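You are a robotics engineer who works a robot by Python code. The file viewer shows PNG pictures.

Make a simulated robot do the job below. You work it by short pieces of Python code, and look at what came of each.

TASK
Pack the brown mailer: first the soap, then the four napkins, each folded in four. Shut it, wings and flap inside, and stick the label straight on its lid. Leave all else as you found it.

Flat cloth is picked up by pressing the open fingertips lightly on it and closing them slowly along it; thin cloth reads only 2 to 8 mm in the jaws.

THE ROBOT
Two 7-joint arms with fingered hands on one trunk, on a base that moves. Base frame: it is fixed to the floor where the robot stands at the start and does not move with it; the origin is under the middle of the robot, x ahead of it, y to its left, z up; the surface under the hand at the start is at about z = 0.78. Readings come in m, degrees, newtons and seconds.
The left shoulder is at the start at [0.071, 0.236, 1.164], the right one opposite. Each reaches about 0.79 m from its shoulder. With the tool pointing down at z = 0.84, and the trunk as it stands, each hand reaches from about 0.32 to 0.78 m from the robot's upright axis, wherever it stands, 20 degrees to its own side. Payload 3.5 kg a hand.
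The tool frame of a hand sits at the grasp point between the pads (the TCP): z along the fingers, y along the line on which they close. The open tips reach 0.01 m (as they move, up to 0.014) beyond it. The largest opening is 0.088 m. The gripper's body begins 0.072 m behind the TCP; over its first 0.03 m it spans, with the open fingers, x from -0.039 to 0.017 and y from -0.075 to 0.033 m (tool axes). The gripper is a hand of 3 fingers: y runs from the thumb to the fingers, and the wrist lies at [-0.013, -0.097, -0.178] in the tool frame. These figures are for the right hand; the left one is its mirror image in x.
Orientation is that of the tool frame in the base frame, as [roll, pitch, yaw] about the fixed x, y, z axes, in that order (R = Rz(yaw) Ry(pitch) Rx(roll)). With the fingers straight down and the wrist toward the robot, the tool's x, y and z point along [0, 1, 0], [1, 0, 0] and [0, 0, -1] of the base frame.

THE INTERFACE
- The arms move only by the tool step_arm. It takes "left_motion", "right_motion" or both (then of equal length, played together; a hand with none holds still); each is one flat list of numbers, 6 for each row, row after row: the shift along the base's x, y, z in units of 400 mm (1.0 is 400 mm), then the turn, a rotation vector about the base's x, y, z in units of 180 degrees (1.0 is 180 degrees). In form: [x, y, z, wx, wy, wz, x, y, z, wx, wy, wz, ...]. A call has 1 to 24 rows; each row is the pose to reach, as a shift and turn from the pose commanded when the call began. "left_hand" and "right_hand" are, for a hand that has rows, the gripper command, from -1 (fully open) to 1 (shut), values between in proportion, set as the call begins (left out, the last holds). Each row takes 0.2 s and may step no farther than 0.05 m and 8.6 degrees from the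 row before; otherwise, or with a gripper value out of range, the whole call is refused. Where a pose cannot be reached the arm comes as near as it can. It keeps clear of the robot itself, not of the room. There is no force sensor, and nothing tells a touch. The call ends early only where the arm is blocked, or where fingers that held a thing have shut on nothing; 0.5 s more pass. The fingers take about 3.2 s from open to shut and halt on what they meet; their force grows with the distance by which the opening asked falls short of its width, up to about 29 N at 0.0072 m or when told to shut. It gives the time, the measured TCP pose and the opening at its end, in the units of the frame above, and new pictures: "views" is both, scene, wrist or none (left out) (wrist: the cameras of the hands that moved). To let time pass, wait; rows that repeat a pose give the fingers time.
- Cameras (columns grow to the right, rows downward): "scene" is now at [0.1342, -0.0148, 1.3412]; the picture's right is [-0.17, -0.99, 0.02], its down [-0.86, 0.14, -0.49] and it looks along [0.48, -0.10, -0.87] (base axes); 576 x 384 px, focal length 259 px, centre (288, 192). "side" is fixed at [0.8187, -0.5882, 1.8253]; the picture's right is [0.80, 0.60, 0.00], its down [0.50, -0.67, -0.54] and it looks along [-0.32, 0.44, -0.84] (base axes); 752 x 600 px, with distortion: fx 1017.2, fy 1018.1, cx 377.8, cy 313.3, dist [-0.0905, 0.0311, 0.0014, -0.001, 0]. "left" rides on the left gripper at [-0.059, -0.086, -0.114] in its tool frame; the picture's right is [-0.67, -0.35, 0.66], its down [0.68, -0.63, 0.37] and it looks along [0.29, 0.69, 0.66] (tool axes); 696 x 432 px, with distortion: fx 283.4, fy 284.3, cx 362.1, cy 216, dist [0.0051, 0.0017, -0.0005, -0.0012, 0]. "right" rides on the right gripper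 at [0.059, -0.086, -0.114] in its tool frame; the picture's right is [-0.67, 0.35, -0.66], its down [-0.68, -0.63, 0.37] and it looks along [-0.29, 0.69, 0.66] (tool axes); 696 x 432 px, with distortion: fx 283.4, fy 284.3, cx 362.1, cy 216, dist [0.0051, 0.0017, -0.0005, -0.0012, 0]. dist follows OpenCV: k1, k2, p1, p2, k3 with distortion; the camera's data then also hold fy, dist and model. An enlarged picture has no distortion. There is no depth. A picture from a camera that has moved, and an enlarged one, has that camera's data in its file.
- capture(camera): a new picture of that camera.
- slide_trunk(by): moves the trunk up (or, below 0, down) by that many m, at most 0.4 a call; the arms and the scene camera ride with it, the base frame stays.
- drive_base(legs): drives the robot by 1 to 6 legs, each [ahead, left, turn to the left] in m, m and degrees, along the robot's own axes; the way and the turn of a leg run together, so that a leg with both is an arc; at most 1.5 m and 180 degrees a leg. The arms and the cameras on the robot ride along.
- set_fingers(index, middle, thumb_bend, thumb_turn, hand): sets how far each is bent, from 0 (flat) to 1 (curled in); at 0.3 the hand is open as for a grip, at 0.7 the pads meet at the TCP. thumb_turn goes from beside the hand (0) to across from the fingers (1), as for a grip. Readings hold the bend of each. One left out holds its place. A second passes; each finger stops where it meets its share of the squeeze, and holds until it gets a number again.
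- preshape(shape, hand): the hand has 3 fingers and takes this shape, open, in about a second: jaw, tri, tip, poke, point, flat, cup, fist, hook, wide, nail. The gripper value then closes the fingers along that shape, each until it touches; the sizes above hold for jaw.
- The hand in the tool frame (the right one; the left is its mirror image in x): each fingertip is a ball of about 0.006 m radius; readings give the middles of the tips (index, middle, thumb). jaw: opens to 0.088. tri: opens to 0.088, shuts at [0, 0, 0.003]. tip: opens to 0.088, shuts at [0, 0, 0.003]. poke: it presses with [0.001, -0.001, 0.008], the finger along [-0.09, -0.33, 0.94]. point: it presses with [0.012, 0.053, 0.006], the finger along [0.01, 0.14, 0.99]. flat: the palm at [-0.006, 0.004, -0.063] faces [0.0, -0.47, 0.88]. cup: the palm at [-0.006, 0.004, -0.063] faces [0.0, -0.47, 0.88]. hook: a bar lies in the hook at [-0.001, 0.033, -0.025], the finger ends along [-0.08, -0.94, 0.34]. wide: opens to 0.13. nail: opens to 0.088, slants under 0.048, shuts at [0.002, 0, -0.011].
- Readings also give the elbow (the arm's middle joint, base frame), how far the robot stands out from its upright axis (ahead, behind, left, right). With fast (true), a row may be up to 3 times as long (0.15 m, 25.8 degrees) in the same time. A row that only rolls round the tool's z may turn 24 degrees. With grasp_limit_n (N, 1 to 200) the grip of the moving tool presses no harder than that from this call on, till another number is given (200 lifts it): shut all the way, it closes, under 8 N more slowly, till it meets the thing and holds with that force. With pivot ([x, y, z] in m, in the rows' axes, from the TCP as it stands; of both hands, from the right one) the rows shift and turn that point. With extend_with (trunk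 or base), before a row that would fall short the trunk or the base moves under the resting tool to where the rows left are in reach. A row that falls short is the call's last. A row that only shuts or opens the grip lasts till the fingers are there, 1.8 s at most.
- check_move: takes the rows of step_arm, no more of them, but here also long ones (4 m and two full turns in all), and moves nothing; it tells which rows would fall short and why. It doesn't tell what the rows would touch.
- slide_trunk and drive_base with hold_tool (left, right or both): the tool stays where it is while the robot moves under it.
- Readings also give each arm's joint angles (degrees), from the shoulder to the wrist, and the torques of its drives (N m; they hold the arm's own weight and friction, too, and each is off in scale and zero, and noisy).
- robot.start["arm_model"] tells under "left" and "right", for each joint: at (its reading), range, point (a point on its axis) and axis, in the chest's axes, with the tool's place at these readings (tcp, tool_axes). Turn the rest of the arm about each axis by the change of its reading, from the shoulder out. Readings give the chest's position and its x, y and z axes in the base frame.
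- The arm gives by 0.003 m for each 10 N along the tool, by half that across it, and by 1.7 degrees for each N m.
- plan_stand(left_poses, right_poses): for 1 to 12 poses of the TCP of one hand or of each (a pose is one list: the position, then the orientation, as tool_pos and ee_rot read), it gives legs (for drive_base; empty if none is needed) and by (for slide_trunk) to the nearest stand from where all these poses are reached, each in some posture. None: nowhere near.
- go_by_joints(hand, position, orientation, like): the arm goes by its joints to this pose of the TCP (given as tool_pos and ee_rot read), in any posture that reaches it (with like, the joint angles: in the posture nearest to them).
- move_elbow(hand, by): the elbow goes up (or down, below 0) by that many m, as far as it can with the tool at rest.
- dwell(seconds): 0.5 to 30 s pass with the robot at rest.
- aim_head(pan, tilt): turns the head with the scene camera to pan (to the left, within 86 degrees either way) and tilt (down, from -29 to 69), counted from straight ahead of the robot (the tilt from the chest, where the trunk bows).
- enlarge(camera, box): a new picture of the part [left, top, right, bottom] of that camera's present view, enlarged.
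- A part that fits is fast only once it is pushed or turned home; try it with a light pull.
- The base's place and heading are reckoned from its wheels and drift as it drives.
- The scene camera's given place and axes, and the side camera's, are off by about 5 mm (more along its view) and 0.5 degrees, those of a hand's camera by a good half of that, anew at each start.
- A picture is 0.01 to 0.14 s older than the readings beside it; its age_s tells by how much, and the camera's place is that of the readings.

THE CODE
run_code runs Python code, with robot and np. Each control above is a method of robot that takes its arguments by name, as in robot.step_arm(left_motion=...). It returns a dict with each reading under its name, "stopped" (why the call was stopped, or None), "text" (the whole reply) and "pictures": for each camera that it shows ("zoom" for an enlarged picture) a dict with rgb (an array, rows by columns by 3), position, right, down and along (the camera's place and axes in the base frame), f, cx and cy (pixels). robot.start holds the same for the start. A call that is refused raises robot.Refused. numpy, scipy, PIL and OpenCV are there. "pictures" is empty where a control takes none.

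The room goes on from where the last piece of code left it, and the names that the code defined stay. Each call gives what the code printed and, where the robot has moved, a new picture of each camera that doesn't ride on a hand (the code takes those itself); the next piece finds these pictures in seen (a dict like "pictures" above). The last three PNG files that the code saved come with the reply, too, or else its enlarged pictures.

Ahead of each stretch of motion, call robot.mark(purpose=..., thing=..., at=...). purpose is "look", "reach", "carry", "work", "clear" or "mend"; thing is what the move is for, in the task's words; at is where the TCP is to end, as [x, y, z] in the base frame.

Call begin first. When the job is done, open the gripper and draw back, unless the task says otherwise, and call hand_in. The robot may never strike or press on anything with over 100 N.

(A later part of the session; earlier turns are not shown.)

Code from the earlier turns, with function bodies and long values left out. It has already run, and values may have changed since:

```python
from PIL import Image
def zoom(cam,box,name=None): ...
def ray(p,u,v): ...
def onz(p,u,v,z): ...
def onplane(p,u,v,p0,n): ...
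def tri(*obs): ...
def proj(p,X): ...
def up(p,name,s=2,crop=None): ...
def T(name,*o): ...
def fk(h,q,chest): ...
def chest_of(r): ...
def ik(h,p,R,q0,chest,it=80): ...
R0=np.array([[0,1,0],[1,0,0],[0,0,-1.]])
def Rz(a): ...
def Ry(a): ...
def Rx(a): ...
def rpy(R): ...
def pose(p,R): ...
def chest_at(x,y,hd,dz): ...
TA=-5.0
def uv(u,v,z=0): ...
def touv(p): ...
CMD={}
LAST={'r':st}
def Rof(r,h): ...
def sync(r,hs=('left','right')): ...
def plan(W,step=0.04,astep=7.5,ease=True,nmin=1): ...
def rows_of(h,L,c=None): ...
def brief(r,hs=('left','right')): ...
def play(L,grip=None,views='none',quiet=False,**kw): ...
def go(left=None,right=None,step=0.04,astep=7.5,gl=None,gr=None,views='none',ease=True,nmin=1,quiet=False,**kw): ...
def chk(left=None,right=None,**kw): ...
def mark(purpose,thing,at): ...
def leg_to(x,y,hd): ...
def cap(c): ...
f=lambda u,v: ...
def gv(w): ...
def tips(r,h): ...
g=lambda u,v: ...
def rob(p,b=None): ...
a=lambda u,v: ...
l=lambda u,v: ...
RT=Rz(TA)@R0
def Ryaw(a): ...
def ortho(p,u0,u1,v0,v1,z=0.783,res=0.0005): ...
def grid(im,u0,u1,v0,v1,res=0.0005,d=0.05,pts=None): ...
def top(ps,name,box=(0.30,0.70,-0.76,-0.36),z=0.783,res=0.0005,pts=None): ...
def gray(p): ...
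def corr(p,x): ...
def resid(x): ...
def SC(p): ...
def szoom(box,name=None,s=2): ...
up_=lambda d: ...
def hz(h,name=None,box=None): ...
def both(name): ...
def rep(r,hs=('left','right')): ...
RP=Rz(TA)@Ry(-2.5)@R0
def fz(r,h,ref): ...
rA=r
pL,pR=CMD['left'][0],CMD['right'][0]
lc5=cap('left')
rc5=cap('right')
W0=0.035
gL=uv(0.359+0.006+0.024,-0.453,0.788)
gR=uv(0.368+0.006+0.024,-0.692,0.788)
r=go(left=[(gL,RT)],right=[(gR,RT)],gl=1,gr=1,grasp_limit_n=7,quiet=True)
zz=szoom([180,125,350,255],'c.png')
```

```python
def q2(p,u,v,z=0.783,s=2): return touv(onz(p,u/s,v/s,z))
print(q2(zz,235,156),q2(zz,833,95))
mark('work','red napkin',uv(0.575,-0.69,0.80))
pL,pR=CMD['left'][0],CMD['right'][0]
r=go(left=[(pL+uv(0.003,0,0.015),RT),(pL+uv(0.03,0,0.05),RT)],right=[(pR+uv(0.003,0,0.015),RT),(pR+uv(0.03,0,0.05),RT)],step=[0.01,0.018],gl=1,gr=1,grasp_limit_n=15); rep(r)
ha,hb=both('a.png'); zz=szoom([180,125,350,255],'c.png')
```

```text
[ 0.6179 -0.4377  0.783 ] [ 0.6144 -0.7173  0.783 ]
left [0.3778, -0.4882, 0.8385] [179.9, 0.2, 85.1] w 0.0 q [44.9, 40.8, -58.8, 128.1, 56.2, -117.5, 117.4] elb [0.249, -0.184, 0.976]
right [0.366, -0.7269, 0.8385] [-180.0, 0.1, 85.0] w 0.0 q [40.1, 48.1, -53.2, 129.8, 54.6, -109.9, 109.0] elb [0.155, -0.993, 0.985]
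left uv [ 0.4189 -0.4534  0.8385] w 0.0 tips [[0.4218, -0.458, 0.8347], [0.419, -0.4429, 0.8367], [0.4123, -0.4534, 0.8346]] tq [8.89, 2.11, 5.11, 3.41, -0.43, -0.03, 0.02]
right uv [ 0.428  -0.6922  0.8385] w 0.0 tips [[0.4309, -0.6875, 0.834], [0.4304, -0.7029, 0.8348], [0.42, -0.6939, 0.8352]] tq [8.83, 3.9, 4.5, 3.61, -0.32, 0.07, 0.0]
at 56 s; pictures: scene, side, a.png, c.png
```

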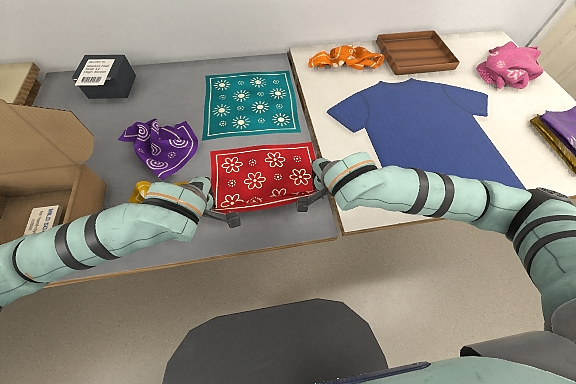

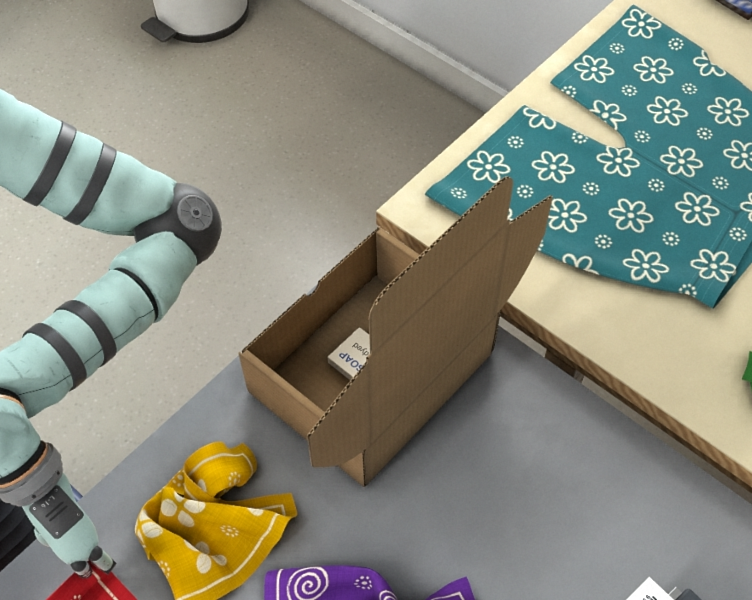

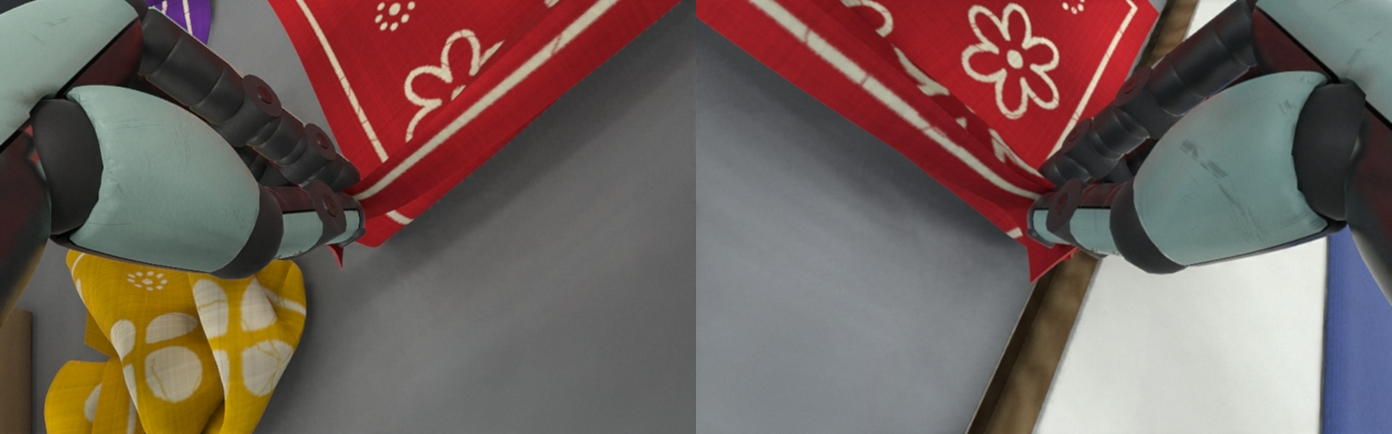

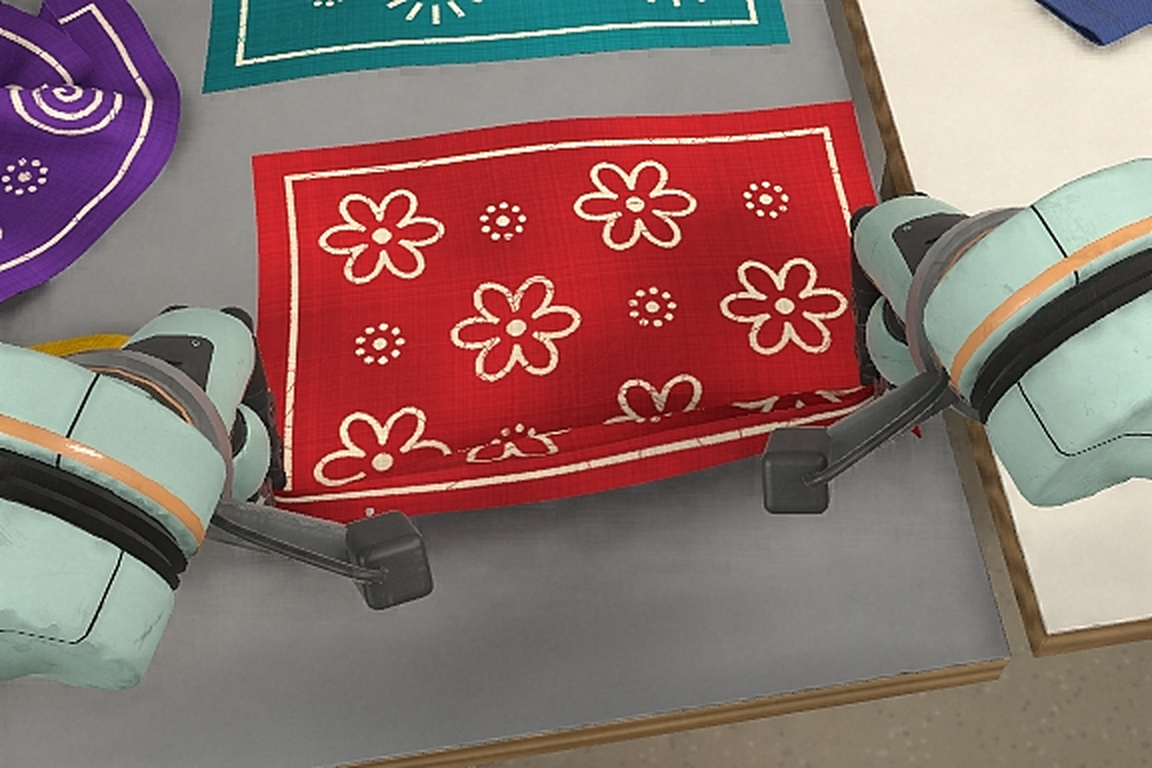

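```python
FL,FR=q2(zz,252,156),q2(zz,851,100); print(FL,FR)
def Rt(t,yaw=0): return Rz(TA+yaw)@Ry(t)@R0   # t>0: fingers lean back toward the robot
eL=uv(FL[0]-0.048,FL[1]-0.017,0.802); eR=uv(FR[0]-0.056,FR[1]+0.020,0.802)
pL,pR=CMD['left'][0],CMD['right'][0]
def mid(a,b,f,z): m=a+(b-a)*f; m[2]=z; return m
Wl=[(mid(pL,eL,0.35,0.868),Rt(6)),(mid(pL,eL,0.72,0.842),Rt(14)),(eL,Rt(20))]
Wr=[(mid(pR,eR,0.35,0.865),Rt(6)),(mid(pR,eR,0.72,0.840),Rt(14)),(eR,Rt(20))]
c=chk(left=Wl,right=Wr,step=[0.022,0.022,0.016])
if 'fall short' not in c['text']:
    r=go(left=Wl,right=Wr,step=[0.022,0.022,0.016]); rep(r)
    ha,hb=both('a.png'); zz=szoom([180,115,350,245],'c.png')
```

```text
[ 0.6169 -0.4457  0.783 ] [ 0.6103 -0.725   0.783 ]
11 rows; ['every row is in reach']
left [0.5266, -0.5108, 0.8019] [-160.2, 0.0, 84.9] w 0.0 q [60.7, 26.9, -50.8, 74.9, 73.0, -97.4, 80.1] elb [0.308, -0.275, 1.009]
right [0.4909, -0.7505, 0.8017] [-160.1, 0.0, 85.1] w 0.0 q [54.9, 37.2, -48.3, 84.4, 75.4, -97.0, 77.8] elb [0.228, -0.935, 1.007]
left uv [ 0.5691 -0.463   0.8019] w 0.0 tips [[0.5705, -0.4676, 0.7973], [0.5686, -0.4525, 0.8002], [0.5627, -0.4627, 0.8011]] tq [13.88, 2.15, 5.2, 2.81, -0.19, 0.14, -0.07]
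right uv [ 0.5544 -0.7049  0.8017] w 0.0 tips [[0.5556, -0.7002, 0.7965], [0.5543, -0.716, 0.7973], [0.5458, -0.7066, 0.8013]] tq [13.04, 4.23, 5.07, 3.16, -0.18, 0.13, 0.05]
at 58 s; pictures: scene, side, a.png, c.png
```

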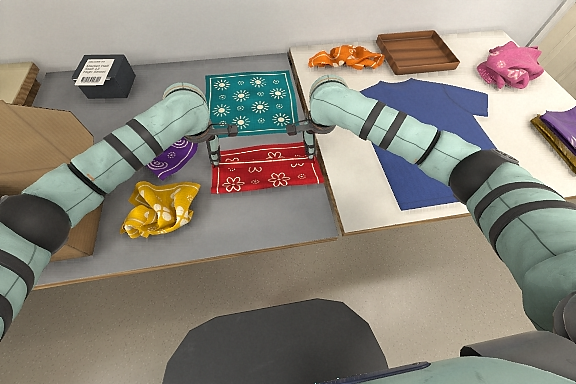

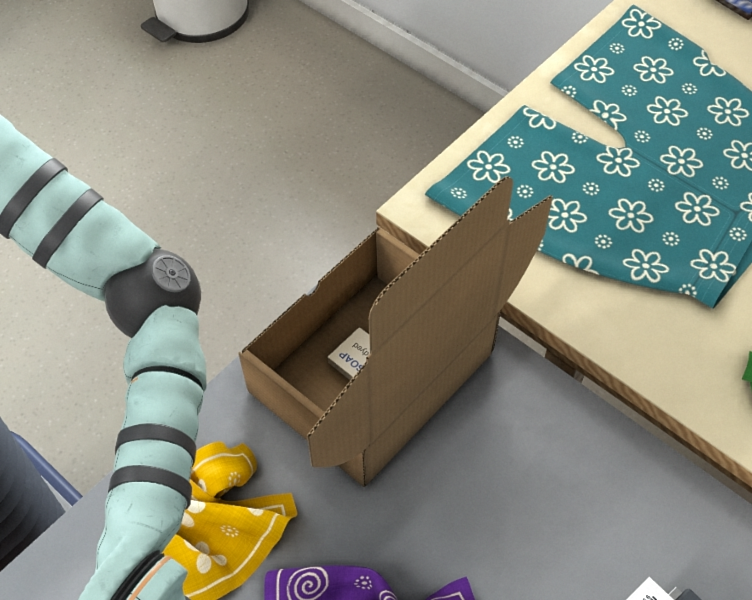

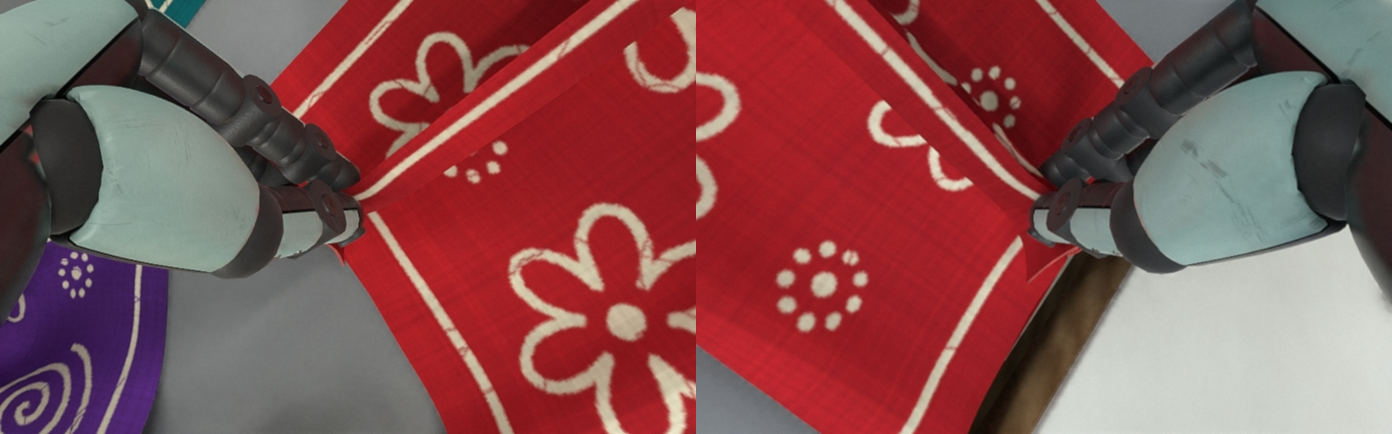

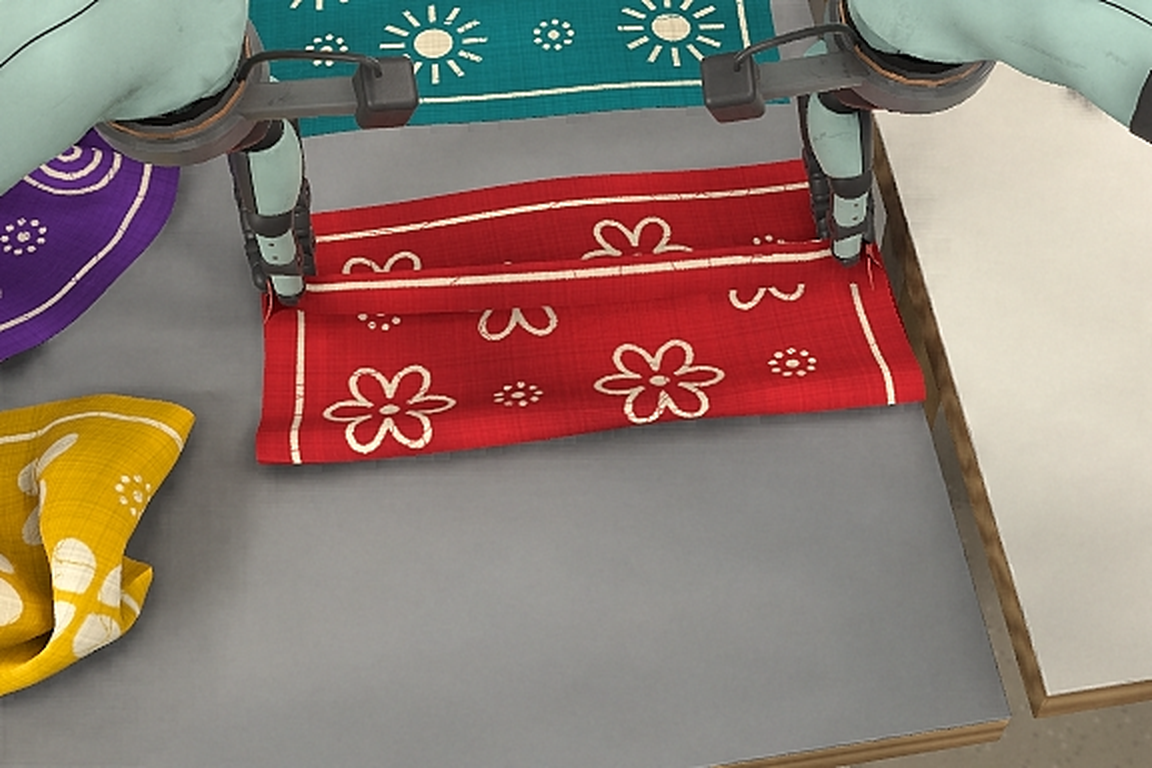

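```python
print('far edge',q2(zz,318,213),q2(zz,560,177),q2(zz,800,160))
print('fold',q2(zz,258,462,0.79),q2(zz,925,400,0.79))
A=lambda u,v:(zz,u/2,v/2)
for n,o in dict(flowerL=(A(388,410),(ha,627,318)),dotR=(A(792,361),(hb,824-696,285))).items():
    x,e=tri(*o); print(n,touv(x),e)
# material places in the flat picture
print('flat: s of flower row2 L',0.4645-0.349,' dot R',0.465-0.354,' side L',-0.487+0.433,' side R',-0.660+0.712)
```

```text
far edge [ 0.6142 -0.4756  0.783 ] [ 0.6195 -0.5875  0.783 ] [ 0.6136 -0.7008  0.783 ]
fold [ 0.4818 -0.4473  0.79  ] [ 0.47   -0.7261  0.79  ]
flowerL [ 0.5014 -0.5001  0.7863] [0.0007, 0.0007]
dotR [ 0.499  -0.6738  0.7883] [0.0003, 0.0003]
flat: s of flower row2 L 0.11550000000000005  dot R 0.11100000000000004  side L -0.05399999999999999  side R 0.051999999999999935
at 58 s; pictures: none, as the robot has not moved
```

```python
mark('clear','red napkin',eR+uv(0.05,0,0.05))
r=go(left=[(eL+uv(0.012,0,0.006),Rt(18))],right=[(eR+uv(0.012,0,0.006),Rt(18))],gl=gv(0.035),gr=gv(0.035),nmin=6,ease=False); rep(r)
ha,hb=both('a.png'); zz=szoom([180,115,350,245],'c.png')
```

```text
left [0.5388, -0.5123, 0.8075] [-162.0, 0.3, 84.9] w 0.0348 q [61.6, 26.6, -50.4, 73.5, 71.4, -95.6, 78.7] elb [0.311, -0.278, 1.012]
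right [0.503, -0.7519, 0.8076] [-161.9, 0.3, 85.1] w 0.036 q [55.9, 36.9, -48.0, 83.2, 73.9, -95.9, 76.7] elb [0.232, -0.933, 1.01]
left uv [ 0.5814 -0.4634  0.8075] w 0.0348 tips [[0.6032, -0.4687, 0.7979], [0.602, -0.4533, 0.7966], [0.5581, -0.4637, 0.8128]] tq [13.6, 2.57, 5.62, 3.3, -0.13, 0.13, -0.03]
right uv [ 0.5666 -0.7052  0.8076] w 0.036 tips [[0.5881, -0.6998, 0.7977], [0.5884, -0.7147, 0.7966], [0.5416, -0.7061, 0.8137]] tq [14.08, 4.27, 5.19, 3.27, -0.03, 0.09, 0.08]
at 60 s; pictures: scene, side, a.png, c.png
```

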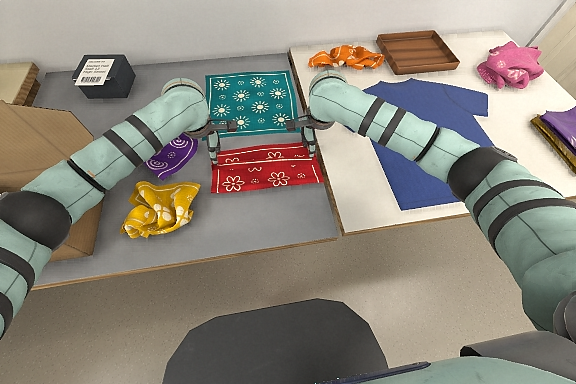

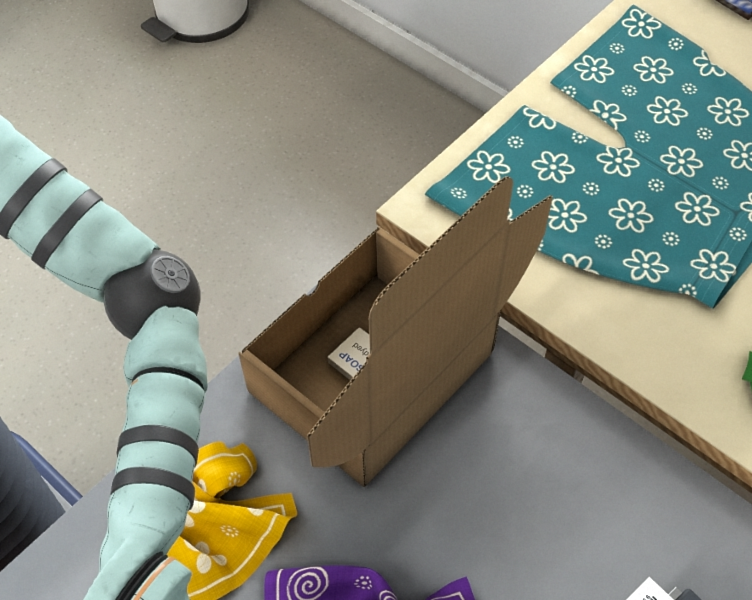

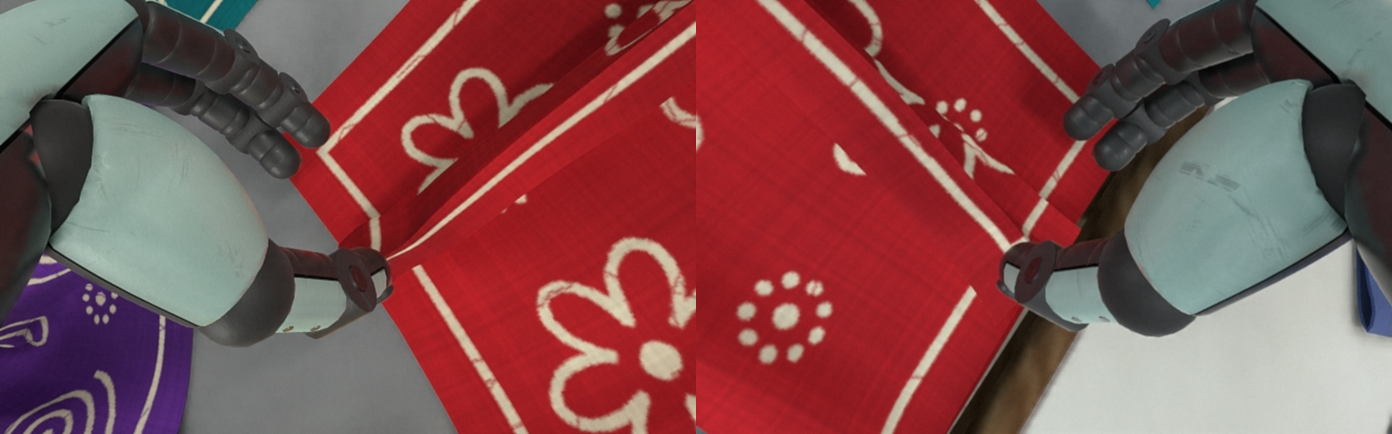

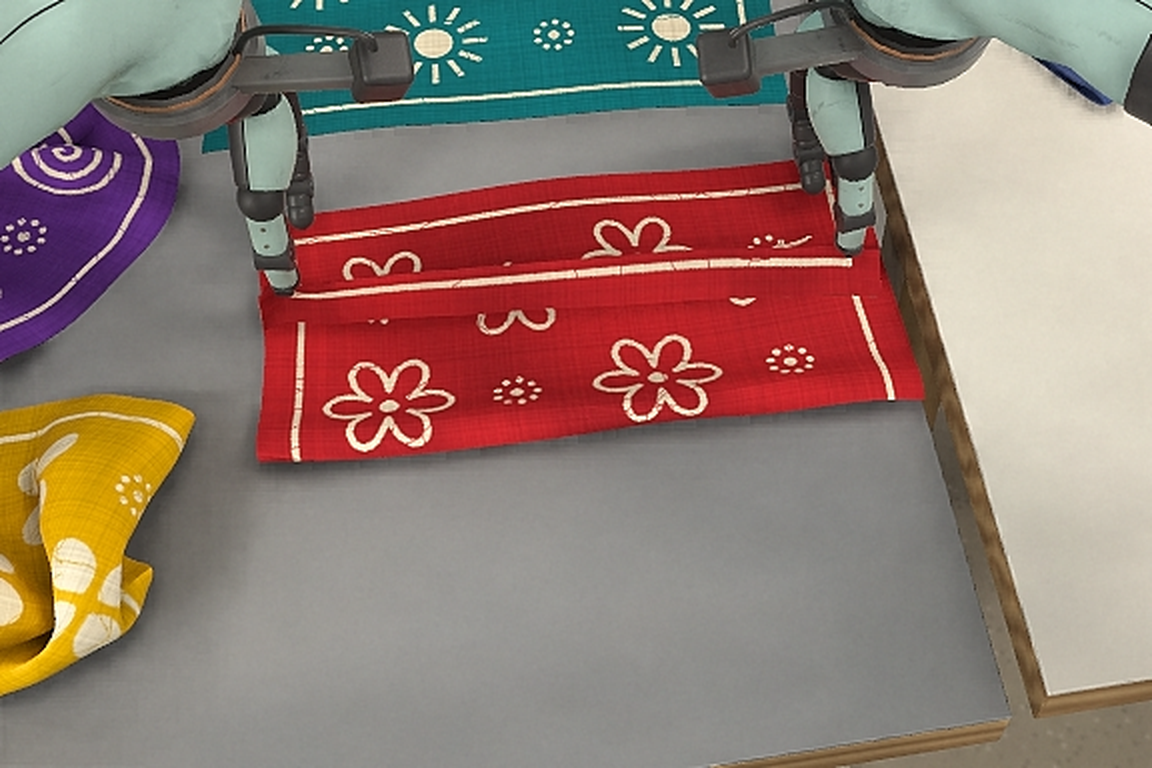

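```python
lc6=cap('left'); rc6=cap('right')
Image.fromarray(np.hstack([lc6['rgb'],rc6['rgb']])).save('a.png')
def line_uz(p1,a1,b1,p2,a2,b2,vs):
    # a line seen in two pictures (two pixels each): its place at given v
    def pl(p,a,b):
        o,d=ray(p,*a); _,e=ray(p,*b); n=np.cross(d,e); return touv(o),touv(n)
    (o1,n1),(o2,n2)=pl(p1,a1,b1),pl(p2,a2,b2)
    return [np.linalg.solve(np.array([n1,n2,[0,1,0]]),[n1@o1,n2@o2,v]) for v in vs]
print('white L',line_uz(zz,(310/2,295/2),(400/2,289/2),ha,(420,237),(520,165),[-0.47,-0.50]))
print('edge L',line_uz(zz,(310/2,321/2),(400/2,319/2),ha,(420,264),(520,197),[-0.47,-0.50]))
print('white R',line_uz(zz,(760/2,261/2),(845/2,262/2),hb,(900-696,135),(1000-696,238),[-0.67,-0.70]))
print('edge R',line_uz(zz,(740/2,298/2),(855/2,295/2),hb,(850-696,153),(975-696,288),[-0.67,-0.70]))
```

```text
white L [array([ 0.5566, -0.47  ,  0.7987]), array([ 0.5547, -0.5   ,  0.7986])]
edge L [array([ 0.552 , -0.47  ,  0.7861]), array([ 0.5497, -0.5   ,  0.7842])]
white R [array([ 0.5495, -0.67  ,  0.7938]), array([ 0.5478, -0.7   ,  0.7898])]
edge R [array([ 0.5385, -0.67  ,  0.7815]), array([ 0.5344, -0.7   ,  0.7823])]
at 60 s; pictures: a.png
```

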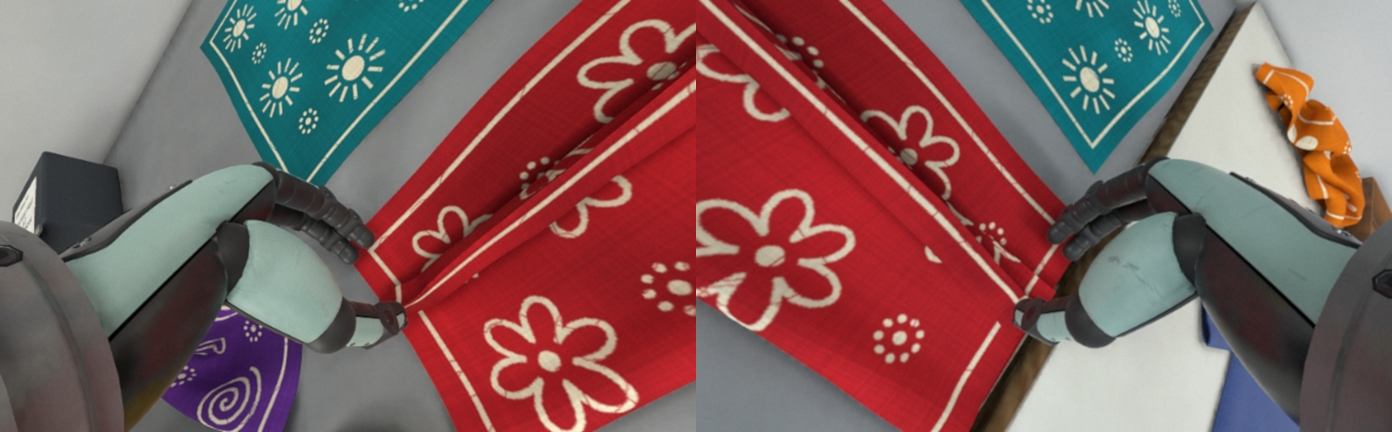

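```python
def by_thumb(p,R,w=0.035): return np.array(p)-R@np.array([0,-(w/2+0.0063),0.003])
Rk=Rt(-8)
mark('work','red napkin',uv(0.64,-0.705,0.80))
Wl=[(by_thumb(uv(0.540,-0.464,0.806),Rt(4)),Rt(4)),(by_thumb(uv(0.538,-0.464,0.7955),Rk),Rk),(by_thumb(uv(0.575,-0.464,0.7955),Rk),Rk),(by_thumb(uv(0.612,-0.464,0.7955),Rk),Rk)]
Wr=[(by_thumb(uv(0.526,-0.703,0.806),Rt(4)),Rt(4)),(by_thumb(uv(0.524,-0.703,0.7945),Rk),Rk),(by_thumb(uv(0.564,-0.703,0.7945),Rk),Rk),(by_thumb(uv(0.604,-0.703,0.7945),Rk),Rk)]
r=go(left=Wl,right=Wr,step=[0.015,0.012,0.012,0.012]); rep(r)
ha,hb=both('a.png'); zz=szoom([180,115,350,245],'c.png')
```

```text
left [0.5929, -0.5181, 0.8014] [171.9, 0.4, 84.8] w 0.0348 q [58.0, 28.3, -56.5, 77.5, 37.5, -73.1, 84.8] elb [0.299, -0.264, 0.997]
right [0.564, -0.7549, 0.8004] [171.9, 0.0, 85.1] w 0.036 q [51.5, 36.7, -51.2, 84.6, 38.3, -71.1, 79.2] elb [0.216, -0.936, 0.991]
left uv [ 0.6358 -0.4645  0.8014] w 0.0348 tips [[0.6596, -0.4697, 0.8024], [0.6604, -0.4547, 0.8008], [0.6125, -0.4648, 0.7959]] tq [12.88, 2.62, 5.91, 3.03, -0.26, 0.05, -0.01]
right uv [ 0.6276 -0.7029  0.8004] w 0.036 tips [[0.6513, -0.6974, 0.801], [0.652, -0.7123, 0.8001], [0.6025, -0.7038, 0.7948]] tq [12.76, 3.84, 5.0, 3.45, -0.31, 0.17, 0.07]
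at 63 s; pictures: scene, side, a.png, c.png
```

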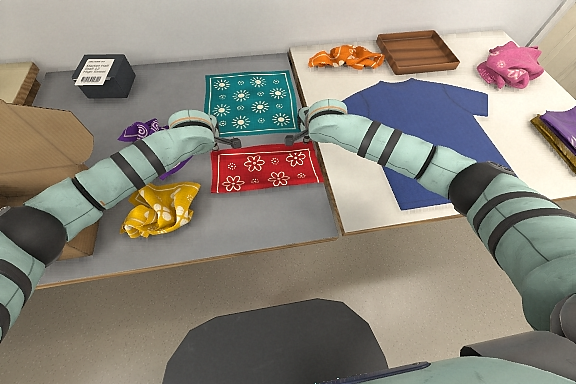

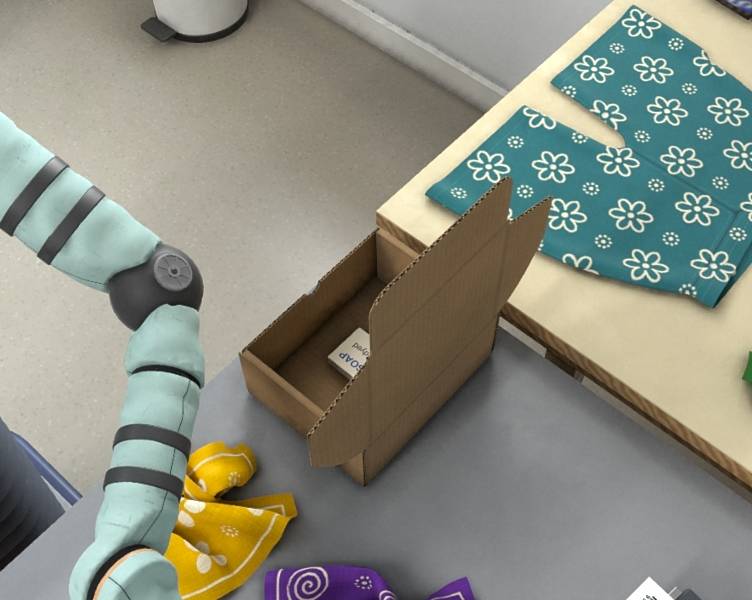

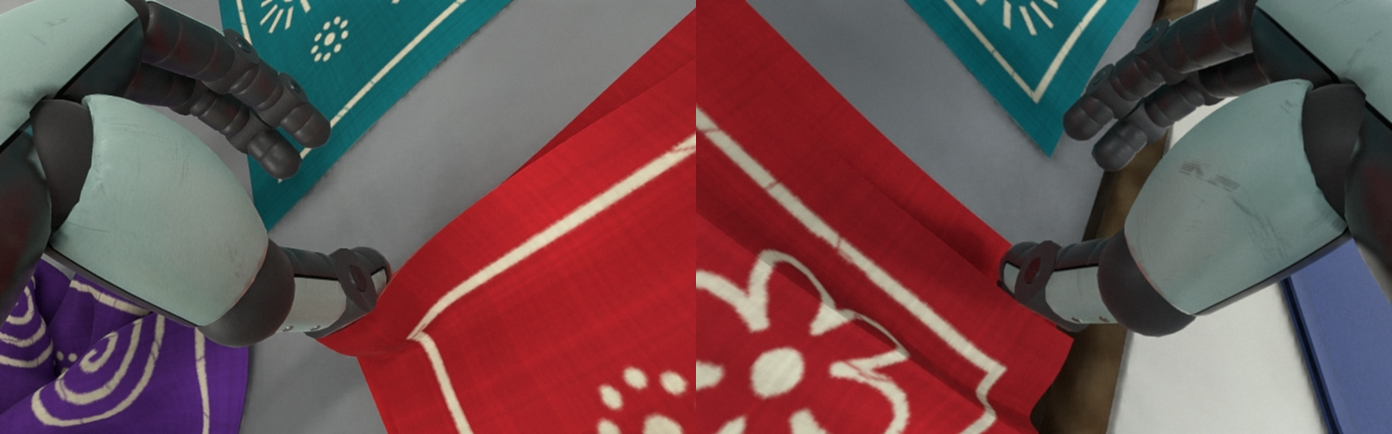

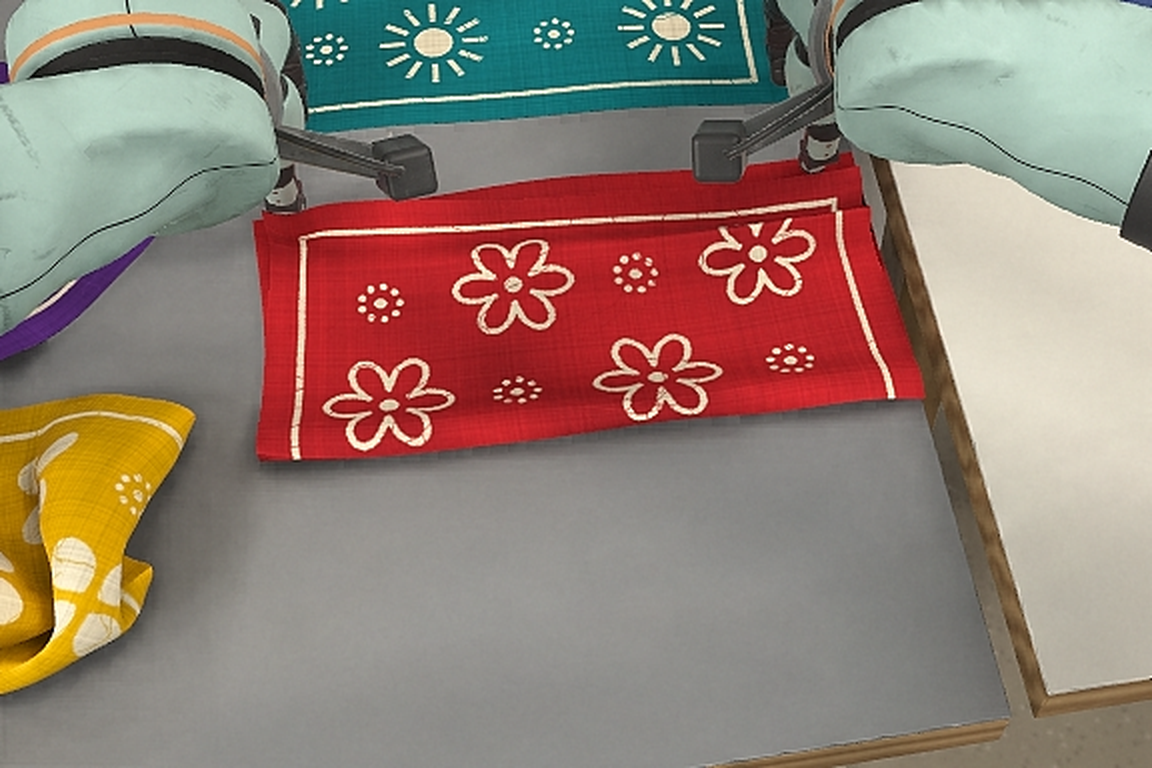

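```python
pL,pR=CMD['left'][0],CMD['right'][0]
cen=uv(0.546,-0.586,0.790); Rm=Ryaw(-92)
Wl=[(pL+uv(0.012,0,0.012),Rt(-8)),(uv(0.625,-0.48,0.86),Rt(-5,-20)),(uv(0.56,-0.56,0.86),Ryaw(-70)),(cen+up_(0.03),Rm)]
Wr=[(pR+uv(0.012,0,0.012),Rt(-8)),(uv(0.62,-0.72,0.86),Rt(-5,5)),(uv(0.55,-0.79,0.90),Ryaw(15)),(uv(0.52,-0.80,0.90),Ryaw(15))]
c=chk(left=Wl,right=Wr,step=[0.015,0.03,0.04,0.03])
if 'fall short' not in c['text']:
    mark('reach','red napkin',cen)
    r=go(left=Wl,right=Wr,step=[0.015,0.03,0.04,0.03],gl=gv(0.04)); rep(r)
    zz=szoom([180,115,350,245],'c.png'); lc=cap('left'); rc=cap('right')
    top([zz,lc,rc],'a.png',box=(0.44,0.66,-0.74,-0.42),res=0.0007,z=0.786)
```

```text
15 rows; ['every row is in reach']
left [0.4928, -0.632, 0.8193] [179.7, 0.3, -7.3] w 0.0394 q [68.8, 20.3, -57.6, 60.4, 110.1, -71.7, -32.7] elb [0.325, -0.323, 1.032]
right [0.4483, -0.8425, 0.8996] [179.8, 0.0, 100.2] w 0.036 q [45.5, 69.6, -42.7, 115.7, 71.5, -72.1, 62.2] elb [0.133, -1.058, 1.084]
left uv [ 0.546  -0.5866  0.8193] w 0.0394 tips [[0.5395, -0.6121, 0.8175], [0.5549, -0.6123, 0.8165], [0.5467, -0.5603, 0.8169]] tq [15.17, 1.4, 5.46, 2.62, 0.4, 0.24, -0.03]
right uv [ 0.52   -0.8002  0.8996] w 0.036 tips [[0.5413, -0.7888, 0.897], [0.5458, -0.8031, 0.896], [0.4955, -0.8078, 0.8975]] tq [9.96, 7.06, 5.92, 1.78, -0.05, 0.19, 0.03]
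at 67 s; pictures: scene, side, c.png, a.png
```

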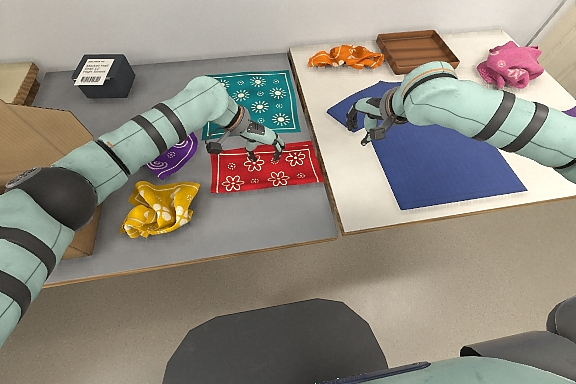

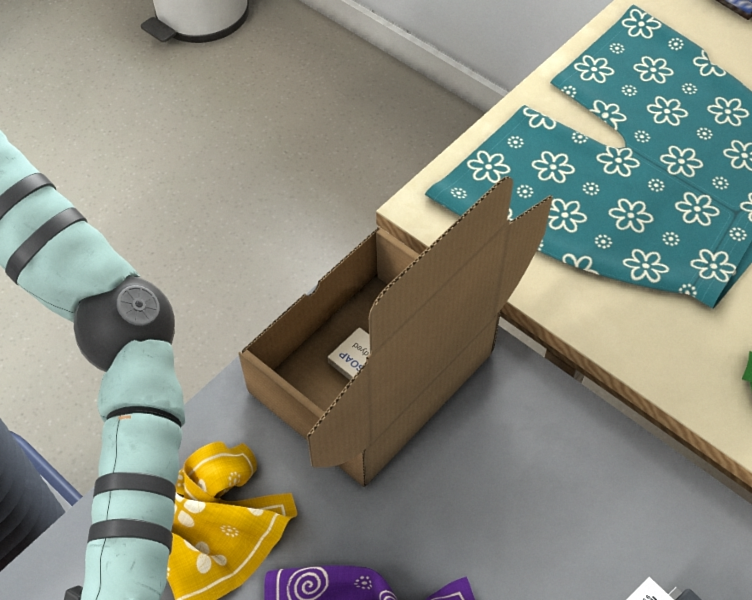

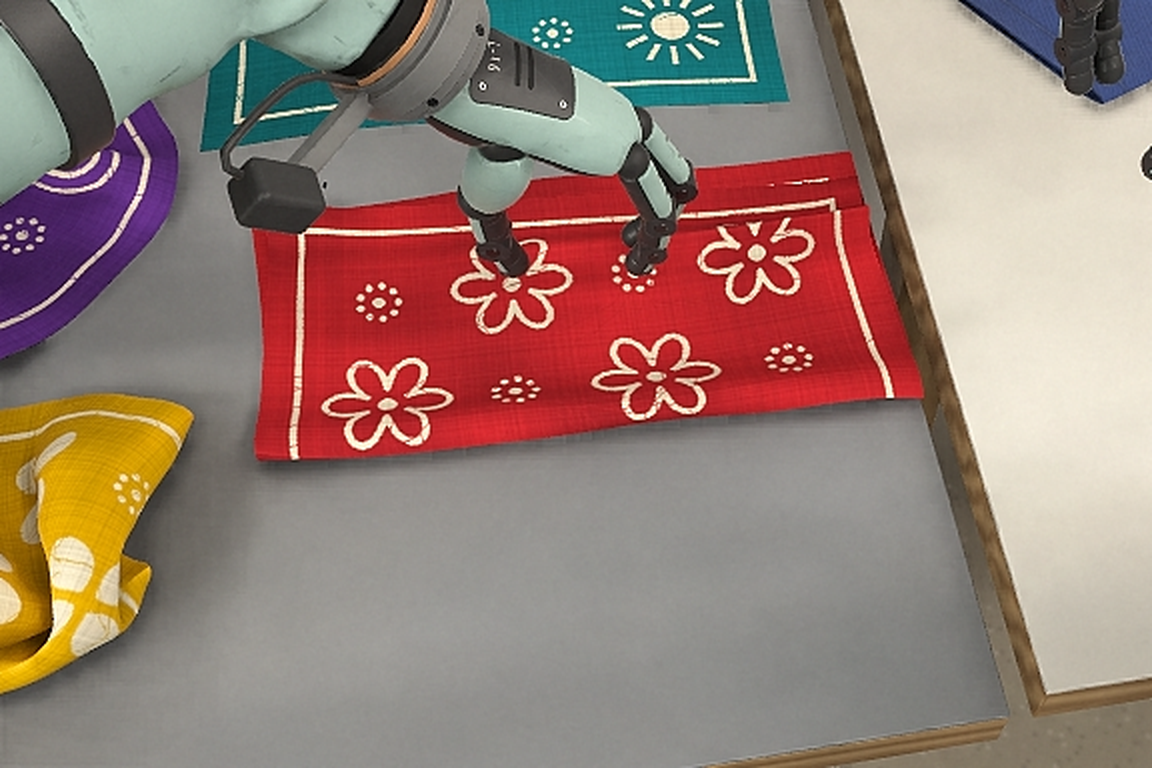

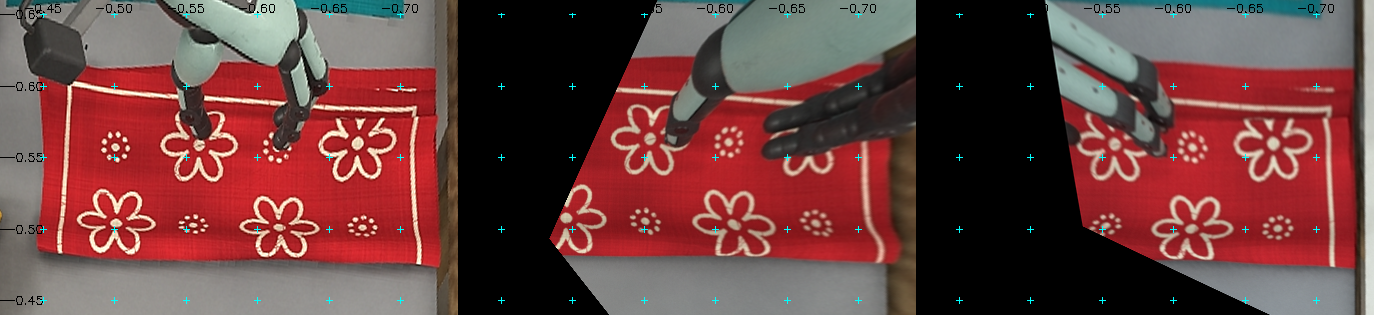

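```python
rH=LAST['r']
cen=uv(0.546,-0.5855,0.789)
r=go(left=[(cen,Rm)],step=0.01); rep(r,['left']); print(fz(r,'left',rH))
mark('work','red napkin',cen+up_(0.2))
r=go(left=[(cen,Rm)],gl=1,grasp_limit_n=7,quiet=True); rep(r,['left']); print(r['time_s'],fz(r,'left',rH))
ha=hz('left','a.png',box=[264,130,604,400]); zz=szoom([180,115,350,245],'c.png')
```

```text
left [0.493, -0.6323, 0.7902] [179.6, 0.2, -7.2] w 0.0397 q [66.8, 17.5, -57.2, 55.4, 108.9, -69.9, -37.6] elb [0.318, -0.333, 1.019]
left uv [ 0.5462 -0.5869  0.7902] w 0.0397 tips [[0.5397, -0.6124, 0.7884], [0.5551, -0.6126, 0.7874], [0.5486, -0.5601, 0.7881]] tq [12.4, 1.4, 3.6, 2.36, 0.17, -0.03, -0.02]
[ 2.5 -1.1  3.9]
left uv [ 0.5464 -0.5866  0.7909] w 0.0 tips [[0.5417, -0.5882, 0.7874], [0.5558, -0.5891, 0.7885], [0.5466, -0.5758, 0.7879]] tq [11.98, 1.17, 3.51, 1.81, 0.14, 0.08, -0.09]
70.6 [0.7 0.3 6.3]
at 71 s; pictures: scene, side, a.png, c.png
```

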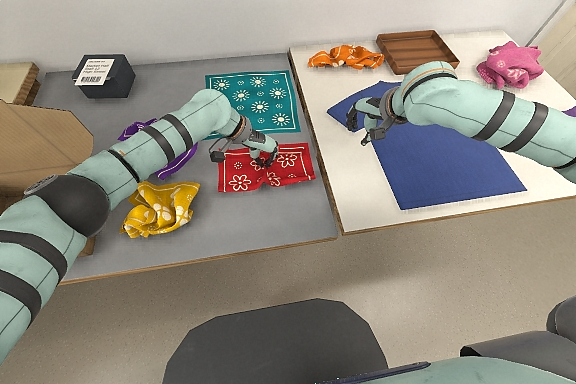

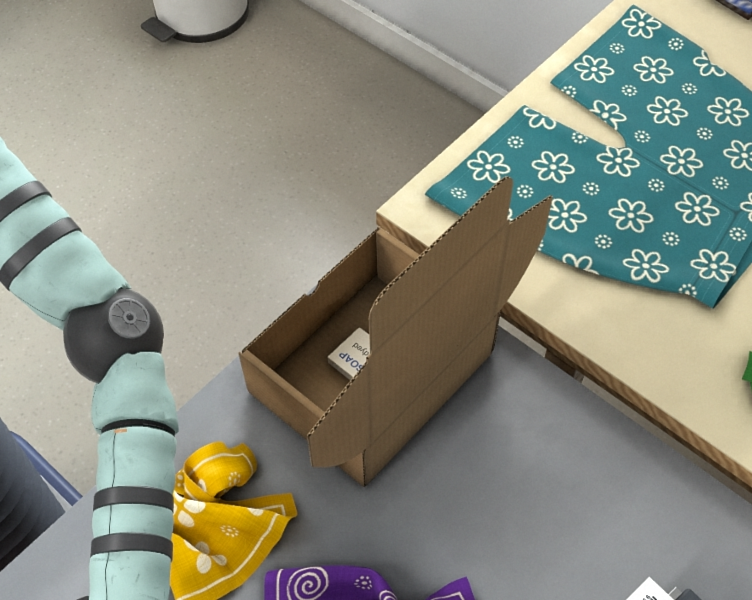

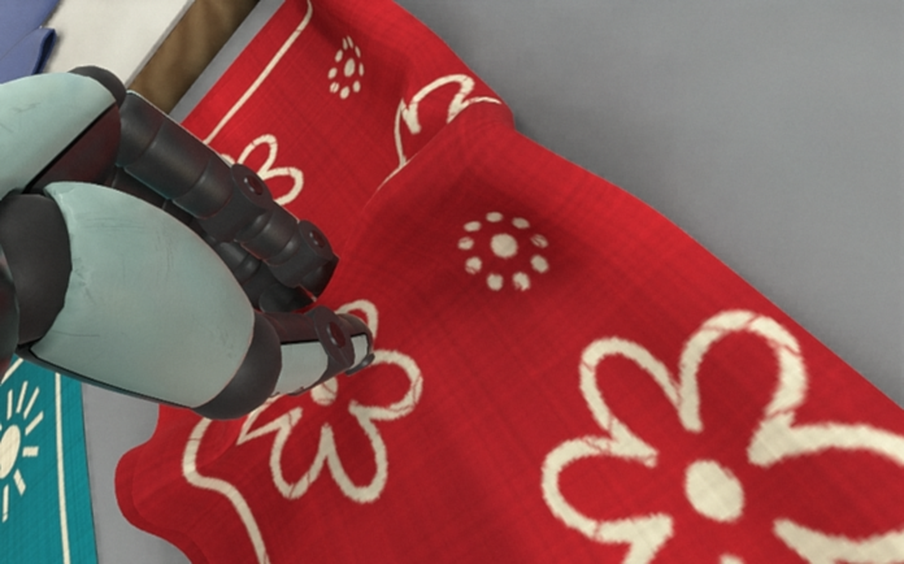

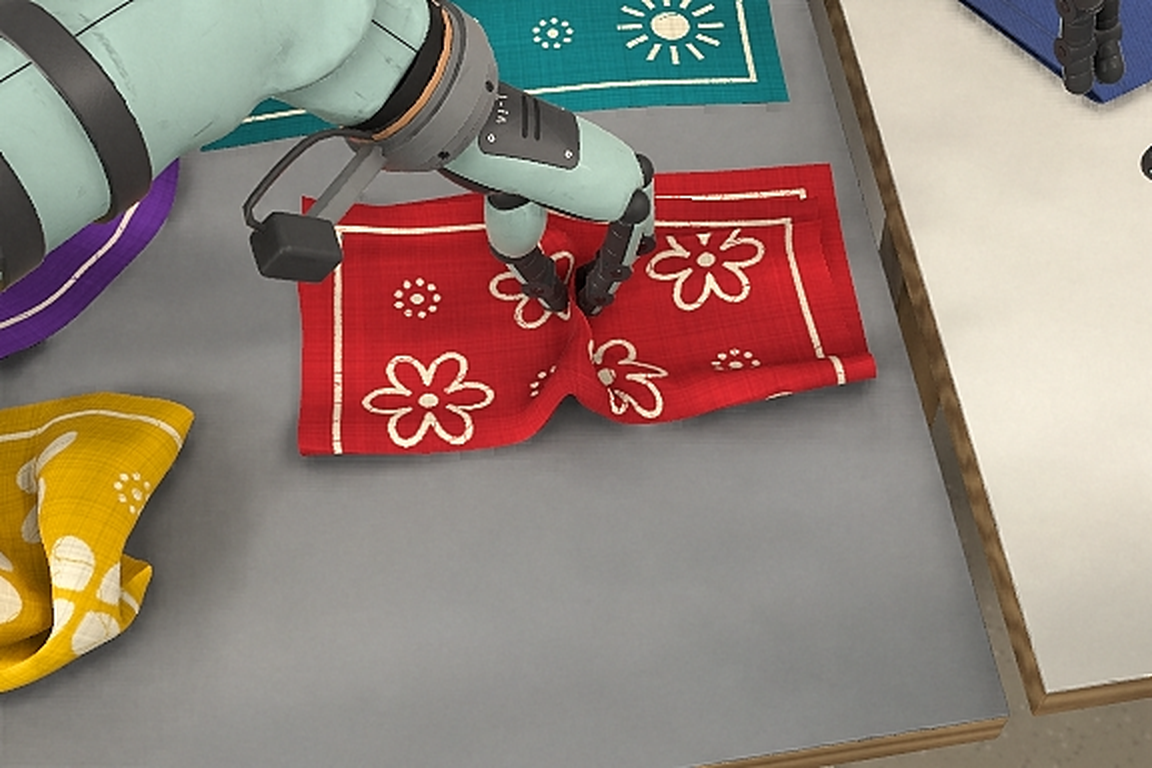

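```python
r=go(left=[(cen+up_(0.02),Rm),(cen+up_(0.07),Rm)],step=[0.01,0.018],gl=1,grasp_limit_n=15); rep(r,['left'])
zz=szoom([180,115,350,245],'c.png'); lc=cap('left'); rc=cap('right'); Image.fromarray(np.hstack([lc['rgb'],rc['rgb']])).save('a.png')
```

```text
left [0.4934, -0.6317, 0.8595] [179.7, 0.2, -7.2] w 0.0 q [72.2, 23.5, -58.1, 65.4, 112.8, -73.8, -27.3] elb [0.334, -0.313, 1.053]
left uv [ 0.5466 -0.5863  0.8595] w 0.0 tips [[0.5394, -0.5879, 0.8569], [0.556, -0.5888, 0.8571], [0.5472, -0.5765, 0.8569]] tq [14.58, 2.11, 5.71, 2.23, 0.41, 0.28, -0.06]
at 73 s; pictures: scene, side, c.png, a.png
```

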